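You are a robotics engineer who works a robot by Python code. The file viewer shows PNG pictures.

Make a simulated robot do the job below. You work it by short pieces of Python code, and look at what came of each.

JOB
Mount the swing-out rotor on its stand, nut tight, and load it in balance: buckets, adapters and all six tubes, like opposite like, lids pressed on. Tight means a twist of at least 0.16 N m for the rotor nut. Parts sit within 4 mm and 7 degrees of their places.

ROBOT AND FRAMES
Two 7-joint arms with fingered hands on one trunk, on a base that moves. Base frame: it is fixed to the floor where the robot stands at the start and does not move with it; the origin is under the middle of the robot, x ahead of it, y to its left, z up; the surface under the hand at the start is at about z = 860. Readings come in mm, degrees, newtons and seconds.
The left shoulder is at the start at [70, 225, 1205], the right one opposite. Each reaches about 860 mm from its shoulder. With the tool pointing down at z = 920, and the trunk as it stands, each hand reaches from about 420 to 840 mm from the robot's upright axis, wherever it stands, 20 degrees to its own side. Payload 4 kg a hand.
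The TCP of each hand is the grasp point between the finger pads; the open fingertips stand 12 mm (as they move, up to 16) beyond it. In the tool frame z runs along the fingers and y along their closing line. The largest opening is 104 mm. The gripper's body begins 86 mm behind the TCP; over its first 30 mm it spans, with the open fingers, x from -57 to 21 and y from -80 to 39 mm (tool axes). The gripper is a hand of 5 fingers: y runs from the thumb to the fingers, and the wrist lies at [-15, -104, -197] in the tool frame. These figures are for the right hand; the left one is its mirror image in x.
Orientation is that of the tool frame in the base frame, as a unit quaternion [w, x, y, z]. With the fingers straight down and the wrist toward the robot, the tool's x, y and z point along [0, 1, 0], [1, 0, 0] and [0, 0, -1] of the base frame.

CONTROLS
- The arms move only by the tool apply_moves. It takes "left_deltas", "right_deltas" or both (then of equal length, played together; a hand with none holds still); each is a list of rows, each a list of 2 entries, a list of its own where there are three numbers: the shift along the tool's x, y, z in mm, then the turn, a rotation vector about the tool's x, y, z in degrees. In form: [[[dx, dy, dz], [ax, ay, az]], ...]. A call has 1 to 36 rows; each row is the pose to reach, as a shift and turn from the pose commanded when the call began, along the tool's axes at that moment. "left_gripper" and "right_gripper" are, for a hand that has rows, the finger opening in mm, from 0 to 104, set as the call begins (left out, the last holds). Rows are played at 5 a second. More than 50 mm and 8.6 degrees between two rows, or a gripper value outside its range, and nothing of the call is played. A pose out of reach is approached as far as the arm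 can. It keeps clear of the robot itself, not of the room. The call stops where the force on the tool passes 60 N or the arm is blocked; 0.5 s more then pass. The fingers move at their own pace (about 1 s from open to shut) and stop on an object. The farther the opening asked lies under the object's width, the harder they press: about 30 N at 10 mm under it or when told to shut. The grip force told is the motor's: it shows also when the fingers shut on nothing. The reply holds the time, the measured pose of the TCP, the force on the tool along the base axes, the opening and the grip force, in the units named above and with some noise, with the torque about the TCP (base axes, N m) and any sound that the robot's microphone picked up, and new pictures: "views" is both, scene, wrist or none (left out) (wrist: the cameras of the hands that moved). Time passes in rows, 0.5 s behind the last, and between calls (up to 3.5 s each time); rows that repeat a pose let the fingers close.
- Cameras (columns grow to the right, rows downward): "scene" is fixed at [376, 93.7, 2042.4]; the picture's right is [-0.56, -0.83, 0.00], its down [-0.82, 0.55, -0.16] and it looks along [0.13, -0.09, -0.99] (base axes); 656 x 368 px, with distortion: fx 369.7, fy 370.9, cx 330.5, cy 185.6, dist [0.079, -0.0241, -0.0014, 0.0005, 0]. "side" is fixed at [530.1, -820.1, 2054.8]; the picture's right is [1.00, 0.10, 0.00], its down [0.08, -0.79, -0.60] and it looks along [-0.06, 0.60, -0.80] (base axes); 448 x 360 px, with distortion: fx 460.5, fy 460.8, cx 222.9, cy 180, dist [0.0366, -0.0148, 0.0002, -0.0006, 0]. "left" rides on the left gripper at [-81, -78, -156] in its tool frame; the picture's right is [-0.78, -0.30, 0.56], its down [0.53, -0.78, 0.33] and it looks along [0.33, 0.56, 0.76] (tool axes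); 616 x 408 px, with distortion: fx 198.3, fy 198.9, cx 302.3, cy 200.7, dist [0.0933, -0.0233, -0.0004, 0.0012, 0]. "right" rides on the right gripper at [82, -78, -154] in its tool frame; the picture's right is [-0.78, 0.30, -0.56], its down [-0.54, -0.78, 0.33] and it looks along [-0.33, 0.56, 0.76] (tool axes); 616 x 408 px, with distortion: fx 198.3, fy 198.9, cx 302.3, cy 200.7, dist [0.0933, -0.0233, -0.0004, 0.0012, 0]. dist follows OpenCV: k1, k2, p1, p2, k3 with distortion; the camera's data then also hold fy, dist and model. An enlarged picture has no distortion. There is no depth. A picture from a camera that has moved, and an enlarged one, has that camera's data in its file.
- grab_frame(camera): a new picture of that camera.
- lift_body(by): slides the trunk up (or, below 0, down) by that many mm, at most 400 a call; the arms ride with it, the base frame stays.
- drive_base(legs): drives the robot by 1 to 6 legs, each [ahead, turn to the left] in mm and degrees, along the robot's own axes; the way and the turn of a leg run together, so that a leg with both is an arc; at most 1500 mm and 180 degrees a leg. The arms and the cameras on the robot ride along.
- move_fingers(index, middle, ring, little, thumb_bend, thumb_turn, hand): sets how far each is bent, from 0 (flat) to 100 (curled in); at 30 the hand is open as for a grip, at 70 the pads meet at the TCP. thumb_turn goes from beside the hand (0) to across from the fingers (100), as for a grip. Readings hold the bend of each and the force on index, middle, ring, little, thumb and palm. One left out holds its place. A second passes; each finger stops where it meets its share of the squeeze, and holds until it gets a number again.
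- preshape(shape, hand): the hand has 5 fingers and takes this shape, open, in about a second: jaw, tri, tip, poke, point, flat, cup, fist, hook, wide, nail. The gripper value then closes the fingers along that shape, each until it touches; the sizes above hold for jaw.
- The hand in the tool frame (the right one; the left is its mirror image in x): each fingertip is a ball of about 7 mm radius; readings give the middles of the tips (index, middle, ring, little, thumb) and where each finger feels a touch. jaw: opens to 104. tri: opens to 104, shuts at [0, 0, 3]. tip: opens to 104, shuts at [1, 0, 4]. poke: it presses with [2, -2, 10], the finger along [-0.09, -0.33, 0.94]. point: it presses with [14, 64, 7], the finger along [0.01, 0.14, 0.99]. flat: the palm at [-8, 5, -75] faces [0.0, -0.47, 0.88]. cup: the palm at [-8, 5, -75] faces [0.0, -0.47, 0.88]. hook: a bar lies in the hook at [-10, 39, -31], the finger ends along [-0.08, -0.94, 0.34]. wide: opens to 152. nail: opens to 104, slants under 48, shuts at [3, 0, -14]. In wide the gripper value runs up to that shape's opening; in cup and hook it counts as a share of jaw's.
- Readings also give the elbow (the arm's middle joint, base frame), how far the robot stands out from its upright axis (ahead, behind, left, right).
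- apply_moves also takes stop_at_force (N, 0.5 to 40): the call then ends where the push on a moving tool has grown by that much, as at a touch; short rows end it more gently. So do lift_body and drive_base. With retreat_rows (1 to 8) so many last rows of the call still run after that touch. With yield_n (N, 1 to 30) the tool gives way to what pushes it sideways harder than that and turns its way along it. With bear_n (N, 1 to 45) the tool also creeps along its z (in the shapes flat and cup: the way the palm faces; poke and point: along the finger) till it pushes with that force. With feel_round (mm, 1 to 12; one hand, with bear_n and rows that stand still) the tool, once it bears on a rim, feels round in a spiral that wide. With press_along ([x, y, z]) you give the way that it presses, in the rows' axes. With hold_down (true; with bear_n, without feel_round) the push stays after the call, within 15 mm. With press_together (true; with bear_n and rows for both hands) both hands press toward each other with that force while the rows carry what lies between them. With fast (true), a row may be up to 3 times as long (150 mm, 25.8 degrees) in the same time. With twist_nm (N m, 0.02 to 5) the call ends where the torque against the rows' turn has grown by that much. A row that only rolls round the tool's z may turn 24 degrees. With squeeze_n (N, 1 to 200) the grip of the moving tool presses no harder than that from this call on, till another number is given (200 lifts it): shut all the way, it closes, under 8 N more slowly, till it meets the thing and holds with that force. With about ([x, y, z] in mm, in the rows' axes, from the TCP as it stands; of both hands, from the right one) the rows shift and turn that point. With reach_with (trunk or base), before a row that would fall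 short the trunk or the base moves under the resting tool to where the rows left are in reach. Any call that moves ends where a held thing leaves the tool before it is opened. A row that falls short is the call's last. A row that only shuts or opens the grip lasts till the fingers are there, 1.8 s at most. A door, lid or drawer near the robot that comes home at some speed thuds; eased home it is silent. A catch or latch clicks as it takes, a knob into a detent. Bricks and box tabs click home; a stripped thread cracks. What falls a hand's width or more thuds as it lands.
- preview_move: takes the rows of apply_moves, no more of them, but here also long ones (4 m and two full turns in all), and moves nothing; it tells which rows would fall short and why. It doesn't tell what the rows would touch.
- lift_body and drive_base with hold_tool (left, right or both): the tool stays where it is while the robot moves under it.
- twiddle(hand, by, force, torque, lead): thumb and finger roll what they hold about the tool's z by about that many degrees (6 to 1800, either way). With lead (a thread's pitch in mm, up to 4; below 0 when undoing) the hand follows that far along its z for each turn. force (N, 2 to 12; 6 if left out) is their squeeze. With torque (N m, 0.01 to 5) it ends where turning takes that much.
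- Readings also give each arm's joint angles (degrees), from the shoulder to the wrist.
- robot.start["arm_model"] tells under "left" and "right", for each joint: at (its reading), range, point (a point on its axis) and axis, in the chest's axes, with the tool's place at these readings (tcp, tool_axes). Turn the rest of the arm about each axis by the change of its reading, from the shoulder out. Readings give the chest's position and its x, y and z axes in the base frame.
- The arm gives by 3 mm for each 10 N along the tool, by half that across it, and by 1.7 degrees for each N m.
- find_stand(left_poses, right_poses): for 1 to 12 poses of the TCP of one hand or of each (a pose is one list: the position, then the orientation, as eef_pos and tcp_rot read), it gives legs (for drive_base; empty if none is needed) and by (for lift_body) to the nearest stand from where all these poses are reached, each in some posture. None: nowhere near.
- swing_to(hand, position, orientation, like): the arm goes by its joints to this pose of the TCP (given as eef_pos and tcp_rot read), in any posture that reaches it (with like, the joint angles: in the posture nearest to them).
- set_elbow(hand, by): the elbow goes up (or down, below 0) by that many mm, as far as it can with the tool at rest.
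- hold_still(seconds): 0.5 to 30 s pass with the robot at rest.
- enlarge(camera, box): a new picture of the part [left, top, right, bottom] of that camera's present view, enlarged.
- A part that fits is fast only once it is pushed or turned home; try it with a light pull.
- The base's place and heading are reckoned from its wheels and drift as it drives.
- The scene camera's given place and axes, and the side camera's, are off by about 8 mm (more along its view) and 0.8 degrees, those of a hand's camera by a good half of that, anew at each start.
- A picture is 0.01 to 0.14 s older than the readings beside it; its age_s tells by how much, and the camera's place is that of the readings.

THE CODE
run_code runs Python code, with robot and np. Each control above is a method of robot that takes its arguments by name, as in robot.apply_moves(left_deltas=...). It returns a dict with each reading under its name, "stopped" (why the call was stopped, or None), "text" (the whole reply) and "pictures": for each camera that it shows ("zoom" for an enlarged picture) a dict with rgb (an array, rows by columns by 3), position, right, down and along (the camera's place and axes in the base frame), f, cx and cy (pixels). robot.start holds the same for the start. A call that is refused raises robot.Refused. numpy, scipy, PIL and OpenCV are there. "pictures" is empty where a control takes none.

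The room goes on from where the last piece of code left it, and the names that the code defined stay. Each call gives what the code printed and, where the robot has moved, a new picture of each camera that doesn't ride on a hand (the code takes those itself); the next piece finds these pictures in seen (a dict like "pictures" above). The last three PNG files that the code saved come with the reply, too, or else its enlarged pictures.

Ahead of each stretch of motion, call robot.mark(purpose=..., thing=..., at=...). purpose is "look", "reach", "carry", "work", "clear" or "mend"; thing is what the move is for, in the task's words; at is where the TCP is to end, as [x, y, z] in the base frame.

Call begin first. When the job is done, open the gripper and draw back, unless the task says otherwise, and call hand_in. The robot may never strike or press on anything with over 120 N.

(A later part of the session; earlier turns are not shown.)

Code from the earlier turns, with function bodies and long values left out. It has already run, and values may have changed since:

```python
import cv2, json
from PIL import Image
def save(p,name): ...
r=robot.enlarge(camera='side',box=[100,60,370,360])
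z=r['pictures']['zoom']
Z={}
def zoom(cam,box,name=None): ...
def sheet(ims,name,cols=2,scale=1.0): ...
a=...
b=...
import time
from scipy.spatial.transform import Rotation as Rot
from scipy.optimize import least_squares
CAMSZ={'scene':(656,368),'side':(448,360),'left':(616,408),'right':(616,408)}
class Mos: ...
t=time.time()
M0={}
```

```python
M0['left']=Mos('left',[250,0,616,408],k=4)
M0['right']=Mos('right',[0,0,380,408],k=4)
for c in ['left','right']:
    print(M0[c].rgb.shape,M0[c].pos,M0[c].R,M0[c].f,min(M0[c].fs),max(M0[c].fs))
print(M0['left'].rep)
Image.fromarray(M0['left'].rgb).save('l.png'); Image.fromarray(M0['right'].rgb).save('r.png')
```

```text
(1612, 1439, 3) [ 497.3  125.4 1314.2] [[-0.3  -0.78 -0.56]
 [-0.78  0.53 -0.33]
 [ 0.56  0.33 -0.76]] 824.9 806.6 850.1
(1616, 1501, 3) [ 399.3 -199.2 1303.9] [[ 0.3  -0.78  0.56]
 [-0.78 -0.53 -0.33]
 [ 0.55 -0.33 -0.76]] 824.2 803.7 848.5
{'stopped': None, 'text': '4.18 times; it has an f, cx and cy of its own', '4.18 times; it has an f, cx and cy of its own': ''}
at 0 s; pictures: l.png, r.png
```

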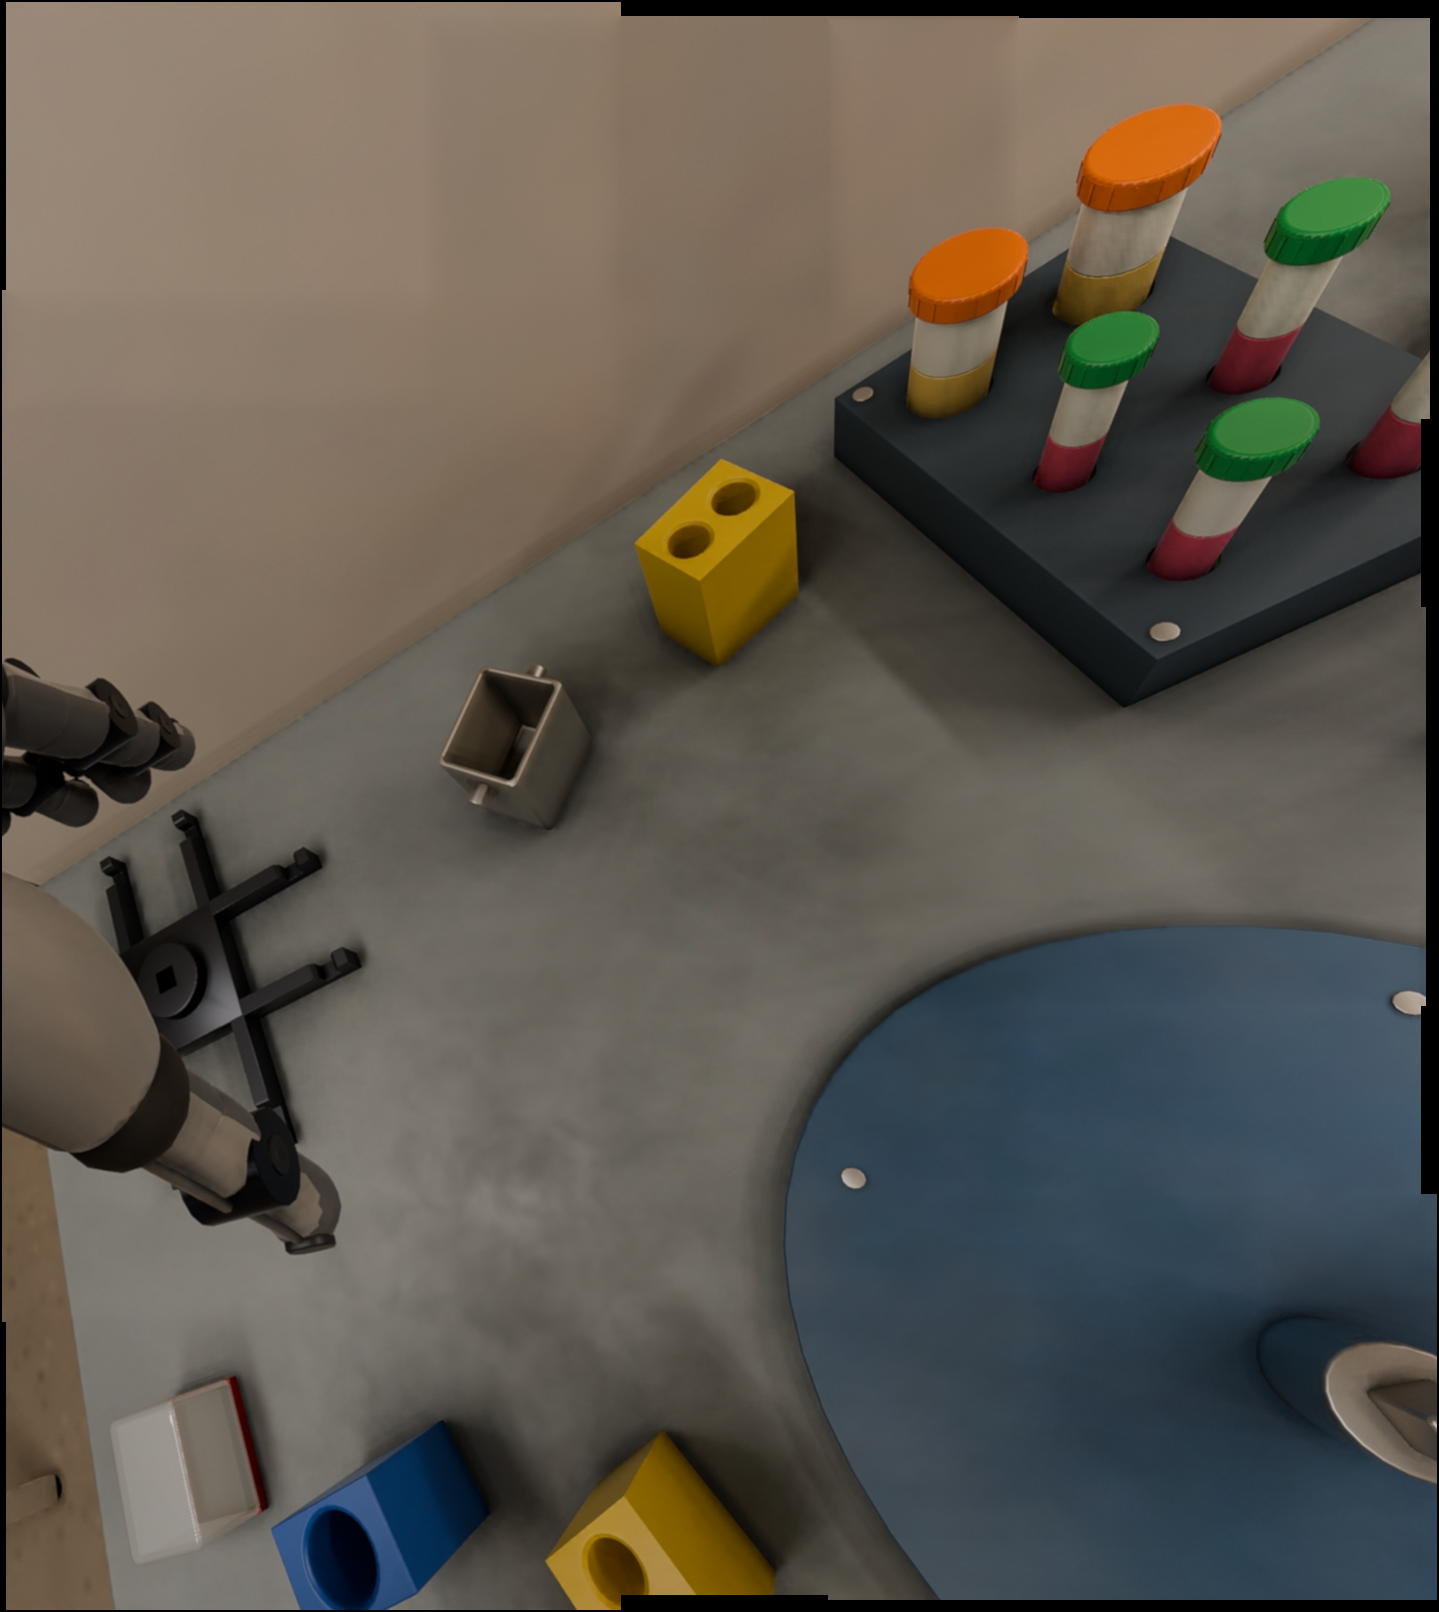

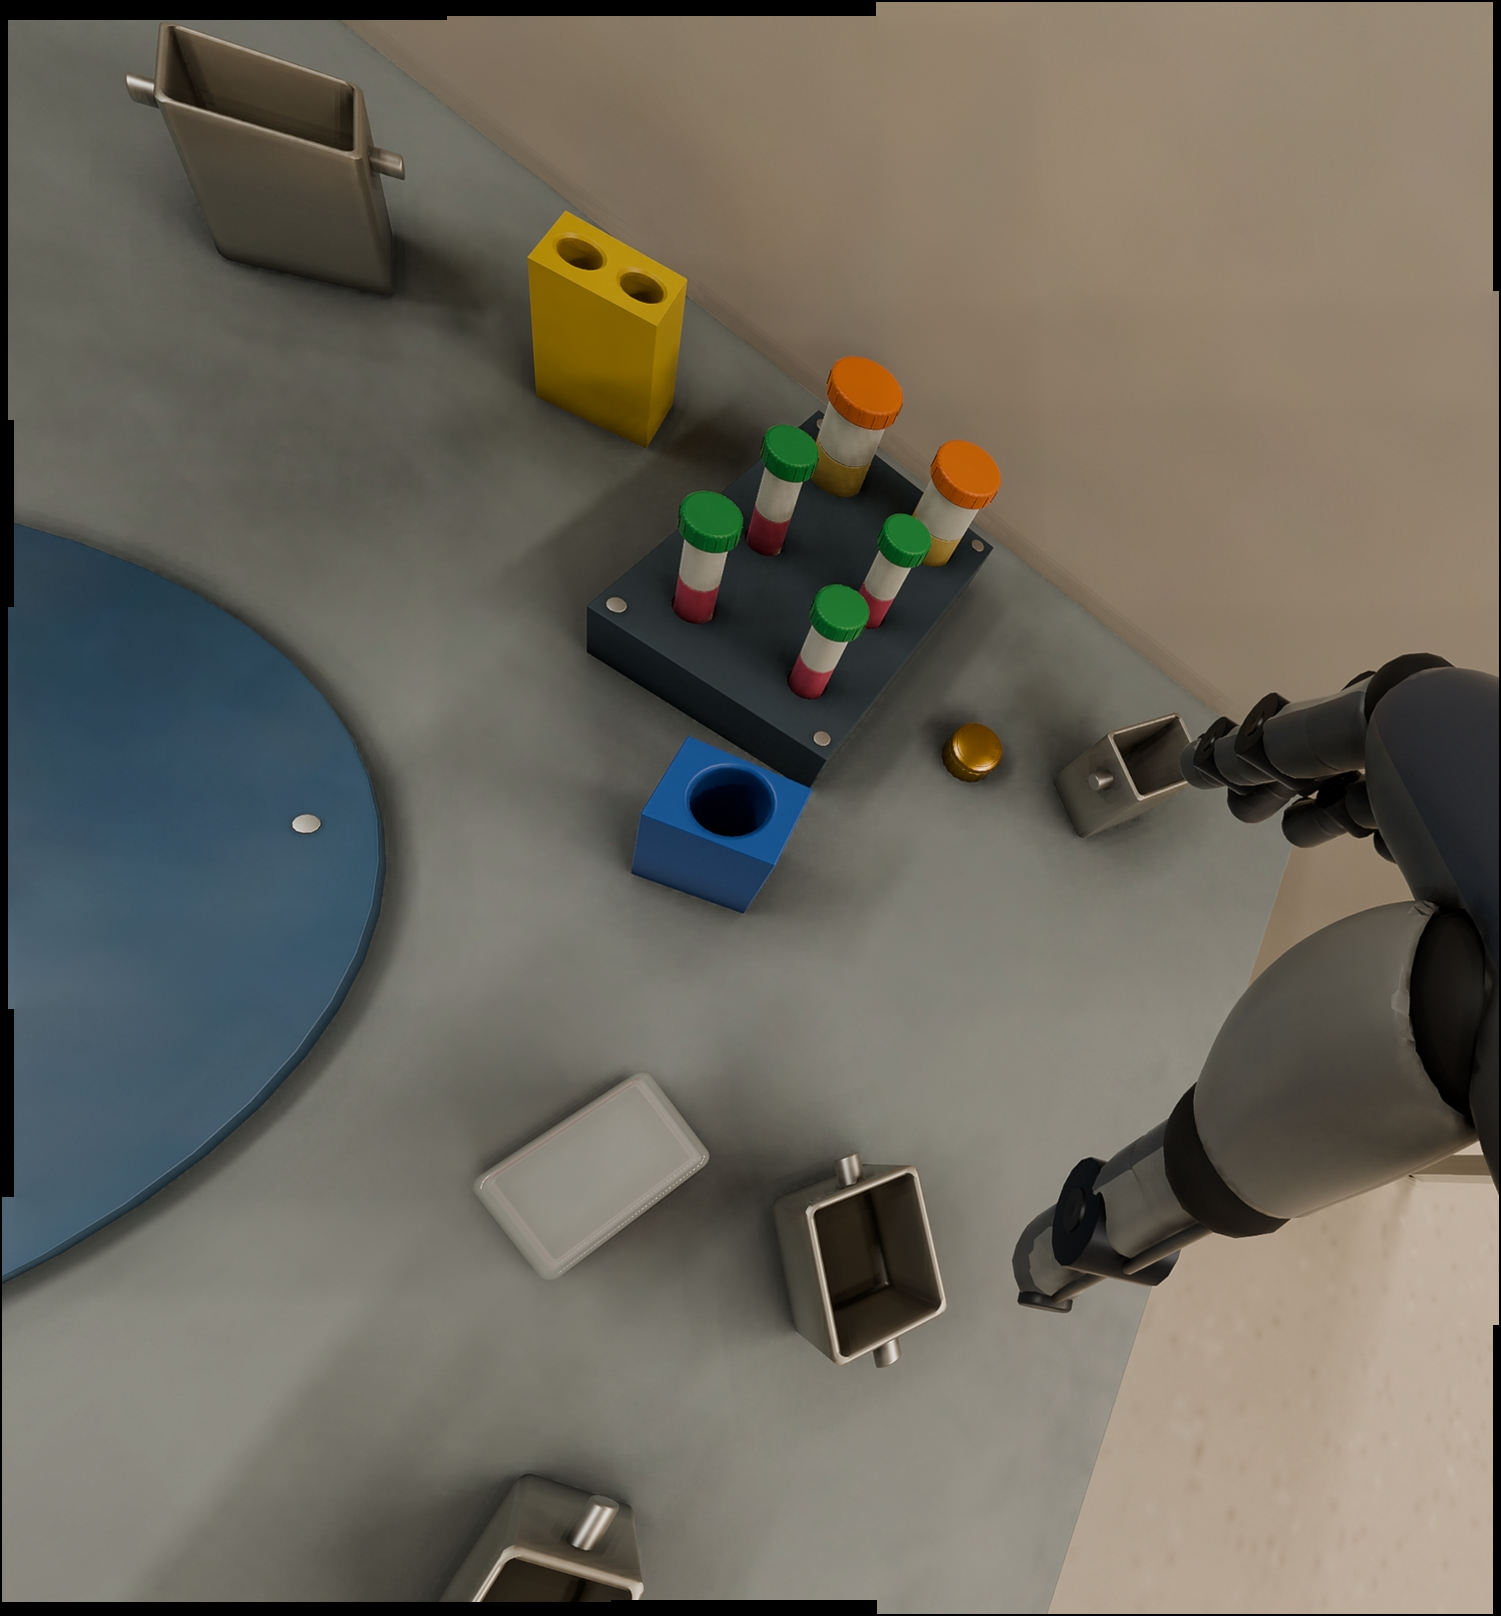

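View /workdir/runs/start0/a.png

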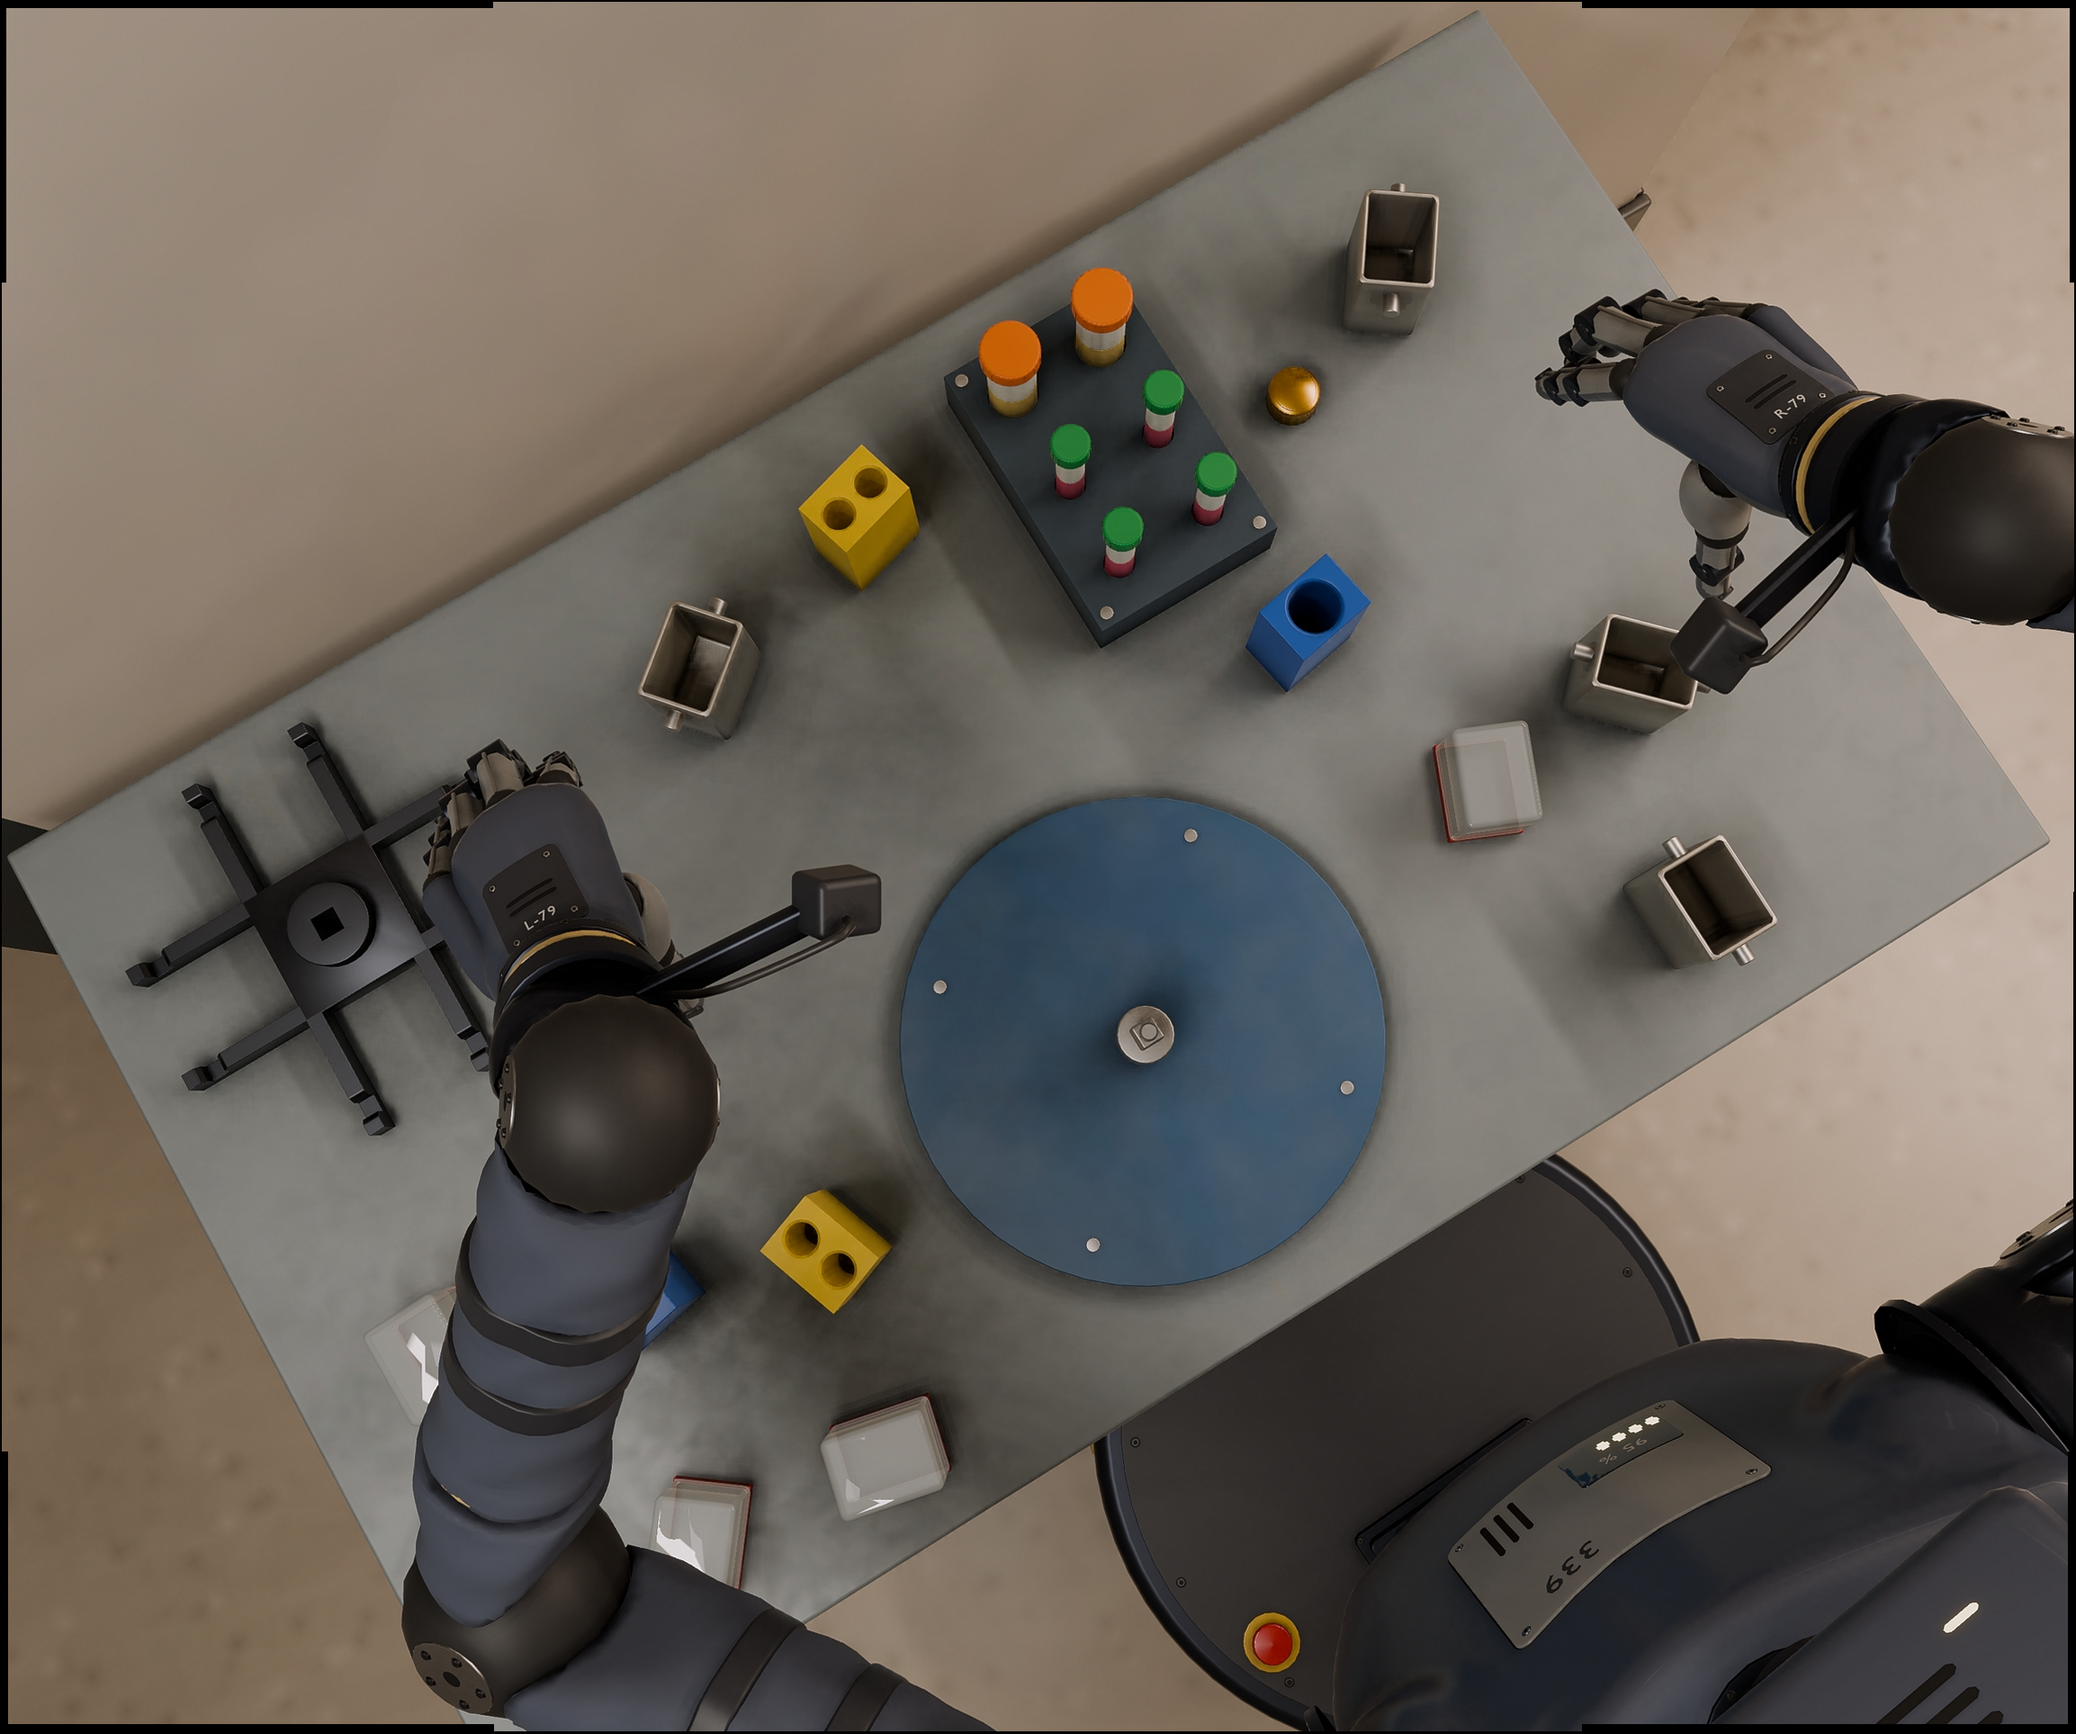

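```python
r=robot.grab_frame(camera='left'); print(r['text']); print([k for k in r])
def blob(m,x,y,rad=14,dark=False):
    x0,y0=int(round(x)),int(round(y))
    g=m.rgb[y0-rad:y0+rad+1,x0-rad:x0+rad+1].astype(float)[...,0]
    if dark: g=255-g
    bg=np.median(np.r_[g[0],g[-1],g[:,0],g[:,-1]]); fg=np.median(g[rad-2:rad+3,rad-2:rad+3])
    w=np.clip((g-bg)/(fg-bg),0,1); w=np.clip((w-0.25)/0.4,0,1)
    n,lab=cv2.connectedComponents((w>0).astype(np.uint8)); w=w*(lab==lab[rad,rad])
    yy,xx=np.mgrid[-rad:rad+1,-rad:rad+1]
    return x0+(w*xx).sum()/w.sum(), y0+(w*yy).sum()/w.sum()
def crops(m,pts,name=None,rad=20,sc=5,cols=8,gain=1.0):
    out=[]
    for lab,(x,y) in pts:
        A=np.array([[sc,0,(rad-x)*sc],[0,sc,(rad-y)*sc]],float)
        im=cv2.warpAffine(m.rgb,A,(2*rad*sc,2*rad*sc),flags=cv2.INTER_CUBIC)
        if gain!=1: im=(255*(im/255.)**(1/gain)).astype(np.uint8)
        c=rad*sc
        for d in (1,-1):
            cv2.line(im,(c+d*4,c),(c+d*14,c),(255,0,255),1); cv2.line(im,(c,c+d*4),(c,c+d*14),(255,0,255),1)
        cv2.putText(im,lab,(2,12),0,0.45,(0,255,255),1); out.append(im)
    if name: sheet(out,name,cols=cols)
    return out
k=2307/2100
raw={'scene':{'S1':(1204,845),'S2':(950,998),'S3':(1105,1259),'S4':(1362,1100),'R1':(1119,620),'R2':(1274,528),'R3':(973,385),
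  'Y1a':(872,450),'Y1b':(920,493),'Y1c':(858,558),'Y1d':(808,515),
  'B1a':(1342,561),'B1b':(1386,609),'B1c':(1318,668),'B1d':(1274,620),
  'Y2a':(818,1208),'Y2b':(884,1271),'Y2c':(843,1328),'Y2d':(769,1265),
  'T1':(1494,10),'T2':(2073,851),'T3':(7,865)},
 'side':{'S2':(790,627),'R1':(1011,923),'R2':(994,1109),'R4':(1348,1154),'Y1a':(1329,786),'Y1b':(1254,795),'Y1c':(1232,712),'Y1d':(1303,705),
   'Y2a':(692,322),'Y2b':(703,369),'Y2c':(611,381),'Y2d':(601,334),'T2':(7,1672),'T3':(1430,173),'T4':(471,82),
   'B2a':(758,193),'B2b':(763,253),'B2c':(698,255),'B2d':(695,195)},
 'left':{'S1':(1410,1002),'S2':(853,1178),'R1':(1165,631),'R3':(863,394),'Y1a':(722,459),'Y1b':(795,491),'Y1c':(701,579),'Y1d':(636,544),
   'B2a':(272,1529),'B2b':(367,1474),'B2c':(416,1594),'Y2a':(546,1561),'Y2b':(626,1495)},
 'right':{'S1':(306,823),'R1':(616,605),'R2':(822,738),'R4':(978,545),'Y1d':(566,211),'Y1a':(687,279),'Y1b':(657,324),'Y1c':(528,257),
   'B1a':(811,788),'B1b':(774,865),'B1c':(642,812),'B1d':(689,737)}}
for n in raw['scene']: raw['scene'][n]=tuple((np.array(raw['scene'][n])+.5)*k-.5)
for c in raw:
    for n,p in raw[c].items():
        if n[0] in 'SR': raw[c][n]=blob(M0[c],*p,rad=24 if c in('left','right') else 14)
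out=[]
for c in ['scene','side']: out+=crops(M0[c],[(c[:2]+n,p) for n,p in raw[c].items()],rad=14,sc=5)
sheet(out,'a.png',cols=10)
out=[]
for c in ['left','right']: out+=crops(M0[c],[(c[:2]+n,p) for n,p in raw[c].items()],rad=14,sc=5)
sheet(out,'b.png',cols=10)
```

```text
taken
['stopped', 'text', 'taken', 'pictures']
at 0 s; pictures: a.png, b.png
```

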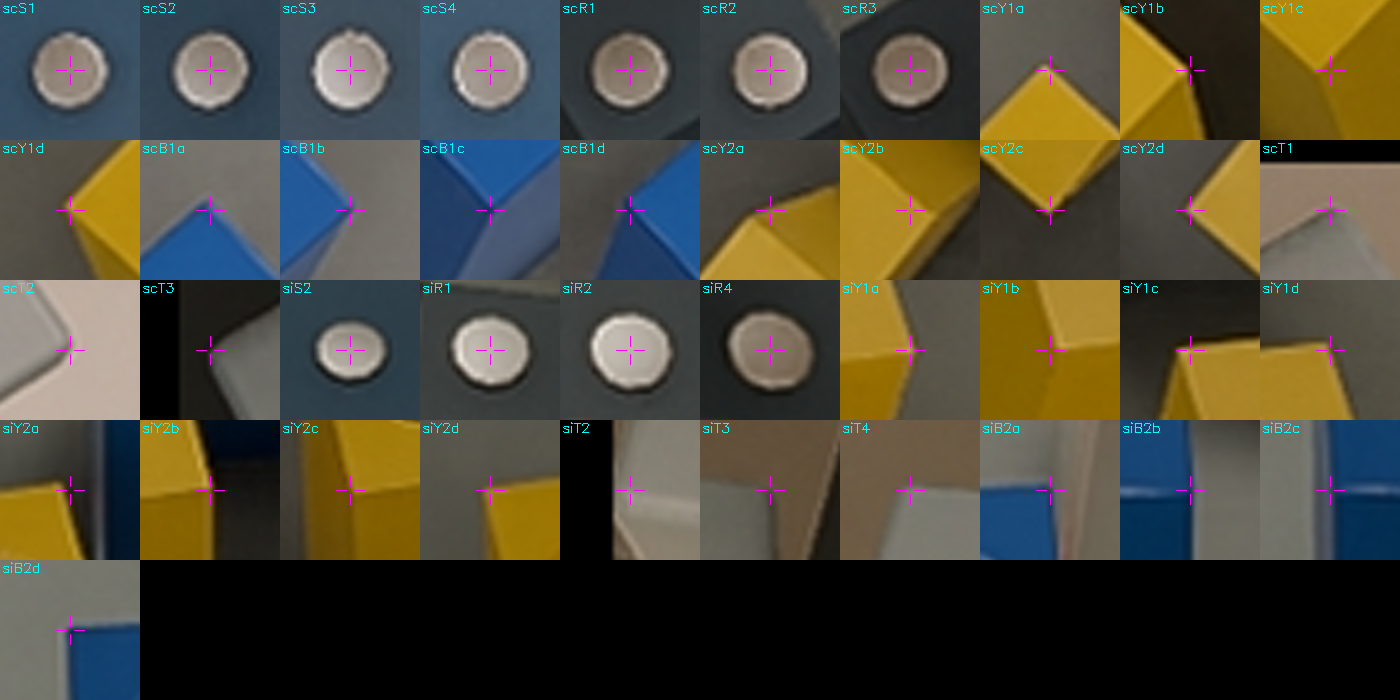

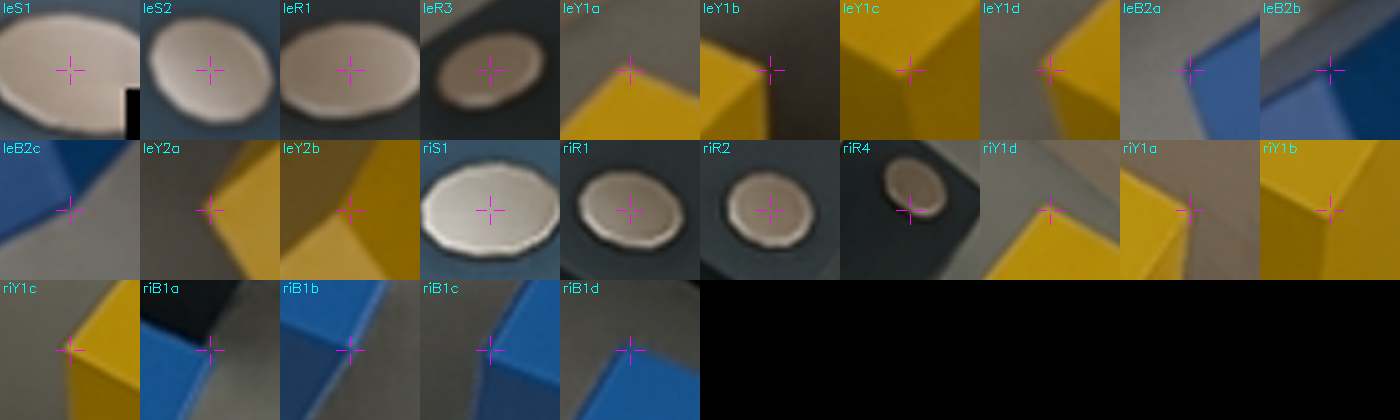

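```python
corr={'scene':dict(Y1a=(-5,-5),Y1b=(-3,0),Y1c=(-11,1),Y1d=(-6,-3),B1a=(-3,-10),B1b=(0,-2),B1c=(2,-4),B1d=(-5,-5),Y2a=(-17,6),Y2b=(22,4),Y2c=(-1,0),Y2d=(-2,-3)),
'side':dict(Y1a=(3,0),Y1b=(11,-2),Y1c=(-7,-2),Y1d=(-3,-7),Y2a=(-10,-8),Y2b=(1,-4),Y2c=(2,1),Y2d=(-6,-2),B2a=(0,-6),B2b=(2,0),B2c=(5,0),B2d=(-2,-3)),
'left':dict(Y1a=(-3,-4),Y1b=(-6,-1),Y1c=(-8,4),Y1d=(-9,-3),B2a=(-3,-4),B2b=(-5,5),B2c=(6,-6),Y2a=(-1,-2),Y2b=(-13,2)),
'right':dict(R4=(5,-24),Y1d=(-2,-4),Y1a=(-1,-3),Y1b=(-4,4),Y1c=(-3,-3),B1a=(-1,0),B1b=(-2,0),B1c=(-5,-5),B1d=(0,-3))}
P0={c:{n:np.array(p,float)+np.array(corr[c].get(n,(0,0)))/5 for n,p in raw[c].items()} for c in raw}
s=P0['side']; s['Y2a'],s['Y2b'],s['Y2c'],s['Y2d']=s['Y2b'],s['Y2c'],s['Y2d'],s['Y2a']
l=P0['left']; l['Y2d']=l['Y2a']; l['Y2a']=l.pop('Y2b')
for c in P0:
    for n in ['T1','T2','T3','T4']: P0[c].pop(n,None)
del P0['side']['B2d']
# camera corrections: 6 values in the camera's own frame (rotvec rad, shift mm)
CAL={c:np.zeros(6) for c in CAMSZ}
def campose(m,cal=None):
    c=(cal or CAL)[m.cam]; R=Rot.from_rotvec(c[:3]).as_matrix()@m.R; p=m.pos+m.R.T@c[3:]
    if getattr(m,'adj',None) is not None:
        R=R@Rot.from_rotvec(m.adj[:3]).as_matrix(); p=p+m.adj[3:]
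    return R,p
def proj(m,X,cal=None):
    R,p=campose(m,cal); q=(np.asarray(X,float)-p)@R.T
    return np.stack([m.cx+m.f*q[...,0]/q[...,2],m.cy+m.f*q[...,1]/q[...,2]],-1)
def ray(m,px):
    R,p=campose(m); d=R.T@np.array([(px[0]-m.cx)/m.f,(px[1]-m.cy)/m.f,1]); return p,d/np.linalg.norm(d)
def atz(m,px,z):
    p,d=ray(m,px); return p+d*(z-p[2])/d[2]
def tri(obs):
    A=np.zeros((3,3)); b=np.zeros(3)
    for m,px in obs:
        p,d=ray(m,px); Q=np.eye(3)-np.outer(d,d); A+=Q; b+=Q@p
    X=np.linalg.solve(A,b); return X
OBS=[(M0[c],n,p,0.4 if n[0] in 'SR' else 0.7) for c in P0 for n,p in P0[c].items()]
LEVEL=[['S1','S2','S3','S4'],['R1','R2','R3','R4'],['Y1a','Y1b','Y1c','Y1d','B1a','B1b','B1c','B1d','Y2a','Y2b','Y2c','Y2d','B2a','B2b','B2c']]
names=sorted({o[1] for o in OBS})
PT={}
for n in names:
    ob=[(o[0],o[2]) for o in OBS if o[1]==n]
    PT[n]=tri(ob) if len(ob)>1 else atz(*ob[0],875)
cams=list(CAMSZ)
def res(x):
    cal={c:x[6*i:6*i+6] for i,c in enumerate(cams)}; X=dict(zip(names,x[24:].reshape(-1,3))); r=[]
    for m,n,p,s in OBS: r+=list((proj(m,X[n],cal)-p)/s)
    for c in cams:
        f=1 if c in('scene','side') else .55
        r+=list(cal[c][:3]/np.radians(.5*f))+list(cal[c][3:]/(np.array([5,5,8])*f))
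    for g in LEVEL:
        zz=np.array([X[n][2] for n in g]); r+=list((zz-zz.mean())/0.1)
    return np.array(r)
sol=least_squares(res,np.r_[np.zeros(24),np.concatenate([PT[n] for n in names])],x_scale='jac')
x=sol.x; CAL={c:x[6*i:6*i+6] for i,c in enumerate(cams)}; PT=dict(zip(names,x[24:].reshape(-1,3)))
for c in cams: print(c,np.degrees(CAL[c][:3]),CAL[c][3:])
cov=np.linalg.inv(sol.jac.T@sol.jac); sd=np.sqrt(np.diag(cov))
for i,n in enumerate(names): print(n,PT[n],sd[24+3*i:27+3*i],[(o[0].cam[:2],np.round(proj(o[0],PT[n])-o[2],1).tolist()) for o in OBS if o[1]==n])
print(sol.cost*2)
```

```text
scene [0.45 0.5  0.21] [-4.62 -3.56 -5.1 ]
side [0.41 0.12 0.  ] [-1.2   0.43  3.43]
left [ 0.14 -0.   -0.2 ] [ 1.53  3.35 -3.62]
right [-0.12  0.03 -0.27] [ 1.73 -1.76  3.45]
B1a [ 556.32 -193.14  943.97] [2.33 2.13 3.79] [('sc', [-0.7, 0.5]), ('ri', [0.6, 0.4])]
B1b [ 519.41 -198.07  943.96] [2.26 2.13 3.79] [('sc', [0.4, 0.1]), ('ri', [-0.1, -0.3])]
B1c [ 513.41 -147.75  943.98] [2.24 2.04 3.79] [('sc', [-0.8, -0.3]), ('ri', [0.0, 0.7])]
B1d [ 549.44 -143.28  943.95] [2.31 2.05 3.79] [('sc', [0.7, -0.8]), ('ri', [-0.7, -0.3])]
B2a [438.32 384.04 943.97] [2.57 3.56 3.79] [('si', [0.1, 0.2]), ('le', [-0.1, 0.1])]
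B2b [445.63 333.86 943.96] [2.5  3.28 3.79] [('si', [-0.2, -0.1]), ('le', [-0.0, -0.1])]
B2c [409.23 328.56 943.96] [2.49 3.25 3.79] [('si', [-0.0, 0.0]), ('le', [-0.0, -0.0])]
R1 [604.53 -78.5  901.84] [2.5  2.07 3.99] [('sc', [0.2, 0.0]), ('si', [-0.0, -0.0]), ('le', [-0.0, 0.0]), ('ri', [0.1, -0.2])]
R2 [ 600.   -182.76  901.85] [2.48 2.14 3.99] [('sc', [-0.1, 0.1]), ('si', [-0.0, 0.1]), ('ri', [0.1, -0.1])]
R3 [769.28 -85.63 901.85] [3.15 2.21 3.99] [('sc', [0.1, 0.1]), ('le', [-0.1, -0.1])]
R4 [ 764.51 -190.01  901.86] [3.11 2.29 3.99] [('si', [0.1, -0.1]), ('ri', [-0.1, 0.2])]
S1 [472.39 -49.46 870.22] [2.26 2.08 4.15] [('sc', [-0.1, -0.1]), ('le', [0.1, 0.1]), ('ri', [0.0, -0.1])]
S2 [479.58 121.24 870.24] [2.35 2.4  4.15] [('sc', [0.3, 0.2]), ('si', [0.1, 0.1]), ('le', [-0.1, -0.1])]
S3 [309.14 128.77 870.23] [2.41 2.48 4.15] [('sc', [0.0, -0.0])]
S4 [301.69 -41.92 870.23] [2.33 2.13 4.15] [('sc', [0.0, 0.0])]
Y1a [754.97 -11.   943.98] [3.06 2.2  3.79] [('sc', [-0.0, 0.1]), ('si', [0.3, 0.3]), ('le', [-0.1, 0.2]), ('ri', [-0.1, 0.2])]
Y1b [718.73 -19.61 943.98] [2.9  2.16 3.79] [('sc', [-0.3, -0.2]), ('si', [-0.3, 0.0]), ('le', [-0.1, 0.3]), ('ri', [0.2, 0.3])]
Y1c [706.88  30.25 943.96] [2.87 2.22 3.79] [('sc', [-0.4, -0.1]), ('si', [-0.5, 0.1]), ('le', [0.1, -0.1]), ('ri', [0.1, -0.1])]
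Y1d [743.09  39.01 943.94] [3.03 2.27 3.79] [('sc', [0.4, -0.3]), ('si', [0.0, -0.2]), ('le', [0.1, -0.5]), ('ri', [-0.5, -0.3])]
Y2a [420.4  240.47 943.96] [2.37 2.8  3.79] [('sc', [-0.6, -0.3]), ('si', [-0.1, -0.4]), ('le', [0.5, 0.1])]
Y2b [371.34 225.59 943.96] [2.36 2.75 3.79] [('sc', [0.3, 0.2]), ('si', [0.4, -0.1])]
Y2c [360.39 261.04 943.96] [2.41 2.91 3.79] [('sc', [0.0, 0.0]), ('si', [0.0, -0.0])]
Y2d [409.41 276.08 943.97] [2.41 2.97 3.79] [('sc', [-0.0, 0.2]), ('si', [-0.1, 0.1]), ('le', [0.0, -0.1])]
29.25185089476812
at 0 s; pictures: none, as the robot has not moved
```

```python
def q2R(q): return Rot.from_quat([q[1],q[2],q[3],q[0]]).as_matrix()
def R2q(R):
    q=Rot.from_matrix(R).as_quat(); return [float(q[3]),float(q[0]),float(q[1]),float(q[2])]
def view(m,c,rad=60,sc=4,lines=(),pts=(),gain=1.0,grid=20,lab=''):
    # c: pixel (2) or 3D point; returns crop with pixel ticks
    c=np.asarray(c,float)
    if len(c)==3: c=proj(m,c)
    x,y=np.round(c); rx,ry=(rad,rad) if np.isscalar(rad) else rad
    A=np.array([[sc,0,(rx-x)*sc],[0,sc,(ry-y)*sc]],float)
    im=cv2.warpAffine(m.rgb,A,(int(2*rx*sc),int(2*ry*sc)),flags=cv2.INTER_CUBIC)
    if gain!=1: im=(255*(im/255.)**(1/gain)).astype(np.uint8)
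    im=np.ascontiguousarray(im)
    T=lambda P:(np.atleast_2d(P)@A[:,:2].T+A[:,2])
    cols=[(255,0,255),(0,255,255),(0,255,0),(255,80,80)]
    for L in lines:
        col=cols[0]
        if isinstance(L,tuple): L,ci=L; col=cols[ci]
        cv2.polylines(im,[np.round(T(proj(m,L))*16).astype(np.int32)],False,col,1,cv2.LINE_AA,4)
    for P in pts:
        P=np.asarray(P,float); q=T(proj(m,P) if len(P)==3 else P)[0]
        cv2.drawMarker(im,(int(round(q[0])),int(round(q[1]))),(0,255,0),cv2.MARKER_CROSS,9,1)
    if grid:
        for gx in range(int(np.ceil((x-rx)/grid))*grid,int(x+rx),grid):
            u=int(round((gx-x+rx)*sc)); cv2.line(im,(u,0),(u,6),(255,255,0),1); cv2.putText(im,str(gx),(u-12,17),0,0.35,(255,255,0),1)
        for gy in range(int(np.ceil((y-ry)/grid))*grid,int(y+ry),grid):
            v=int(round((gy-y+ry)*sc)); cv2.line(im,(0,v),(6,v),(255,255,0),1); cv2.putText(im,str(gy),(8,v+4),0,0.35,(255,255,0),1)
    if lab: cv2.putText(im,lab,(40,im.shape[0]-8),0,0.5,(0,255,255),1)
    return im
def ortho(m,c,z,rad=60,res=4,gain=1.0,lines=(),grid=10,yaw=0):
    # top view: up = +x, left = +y
    n=int(2*rad*res); a=(np.arange(n)-n/2)/res
    X=np.stack(list(np.meshgrid(c[0]-a,c[1]-a,indexing='ij'))+[np.full((n,n),z)],-1)
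    p=proj(m,X).astype(np.float32); im=cv2.remap(m.rgb,p[...,0],p[...,1],cv2.INTER_CUBIC)
    if gain!=1: im=(255*(im/255.)**(1/gain)).astype(np.uint8)
    im=np.ascontiguousarray(im)
    T=lambda L:np.stack([(c[1]-L[:,1])*res+n/2,(c[0]-L[:,0])*res+n/2],-1)
    for L in lines: cv2.polylines(im,[np.round(T(np.asarray(L))*16).astype(np.int32)],False,(255,0,255),1,cv2.LINE_AA,4)
    if grid:
        for g in range(int(np.ceil((c[1]-rad)/grid))*grid,int(c[1]+rad),grid):
            u=int(round((c[1]-g)*res+n/2)); cv2.line(im,(u,0),(u,6),(255,255,0),1); cv2.putText(im,str(g),(u-12,17),0,0.33,(255,255,0),1)
        for g in range(int(np.ceil((c[0]-rad)/grid))*grid,int(c[0]+rad),grid):
            v=int(round((c[0]-g)*res+n/2)); cv2.line(im,(0,v),(6,v),(255,255,0),1); cv2.putText(im,str(g),(8,v+4),0,0.33,(255,255,0),1)
    return im
def circ(c,r,n=48,R=np.eye(3)):
    t=np.linspace(0,2*np.pi,n+1); return np.asarray(c,float)+np.stack([r*np.cos(t),r*np.sin(t),0*t],-1)@R.T
def Rz(d): return Rot.from_euler('z',d,degrees=True).as_matrix()
def rect(c,yaw,a,b):
    return np.asarray(c,float)+np.array([[a,b,0],[-a,b,0],[-a,-b,0],[a,-b,0],[a,b,0]])/2@Rz(yaw).T
def box(c,yaw,a,b,z0,z1):
    t=rect([c[0],c[1],z1],yaw,a,b); bt=rect([c[0],c[1],z0],yaw,a,b)
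    return [t,bt]+[np.array([t[i],bt[i]]) for i in range(4)]
def ball(m,c,r):
    R,p=campose(m); d=np.asarray(c)-p; d/=np.linalg.norm(d); u=np.cross(d,[0.3,0.2,1]); u/=np.linalg.norm(u)
    return circ(c,r,R=np.stack([u,np.cross(d,u),d],1))
sc_,si_,le_,ri_=M0['scene'],M0['side'],M0['left'],M0['right']
ims=[view(si_,(608,690),(55,85),4,gain=1.3),view(sc_,(1273,1149),(45,45),7,gain=1.0,grid=10)]
sheet(ims,'a.png')
sheet([view(si_,(1197,315),(210,165),3.5,gain=2.2)],'b.png',cols=1)
sheet([view(sc_,(345,1030),(225,245),2.8,gain=2.0)],'c.png',cols=1)
```

```text
at 0 s; pictures: a.png, b.png, c.png
```

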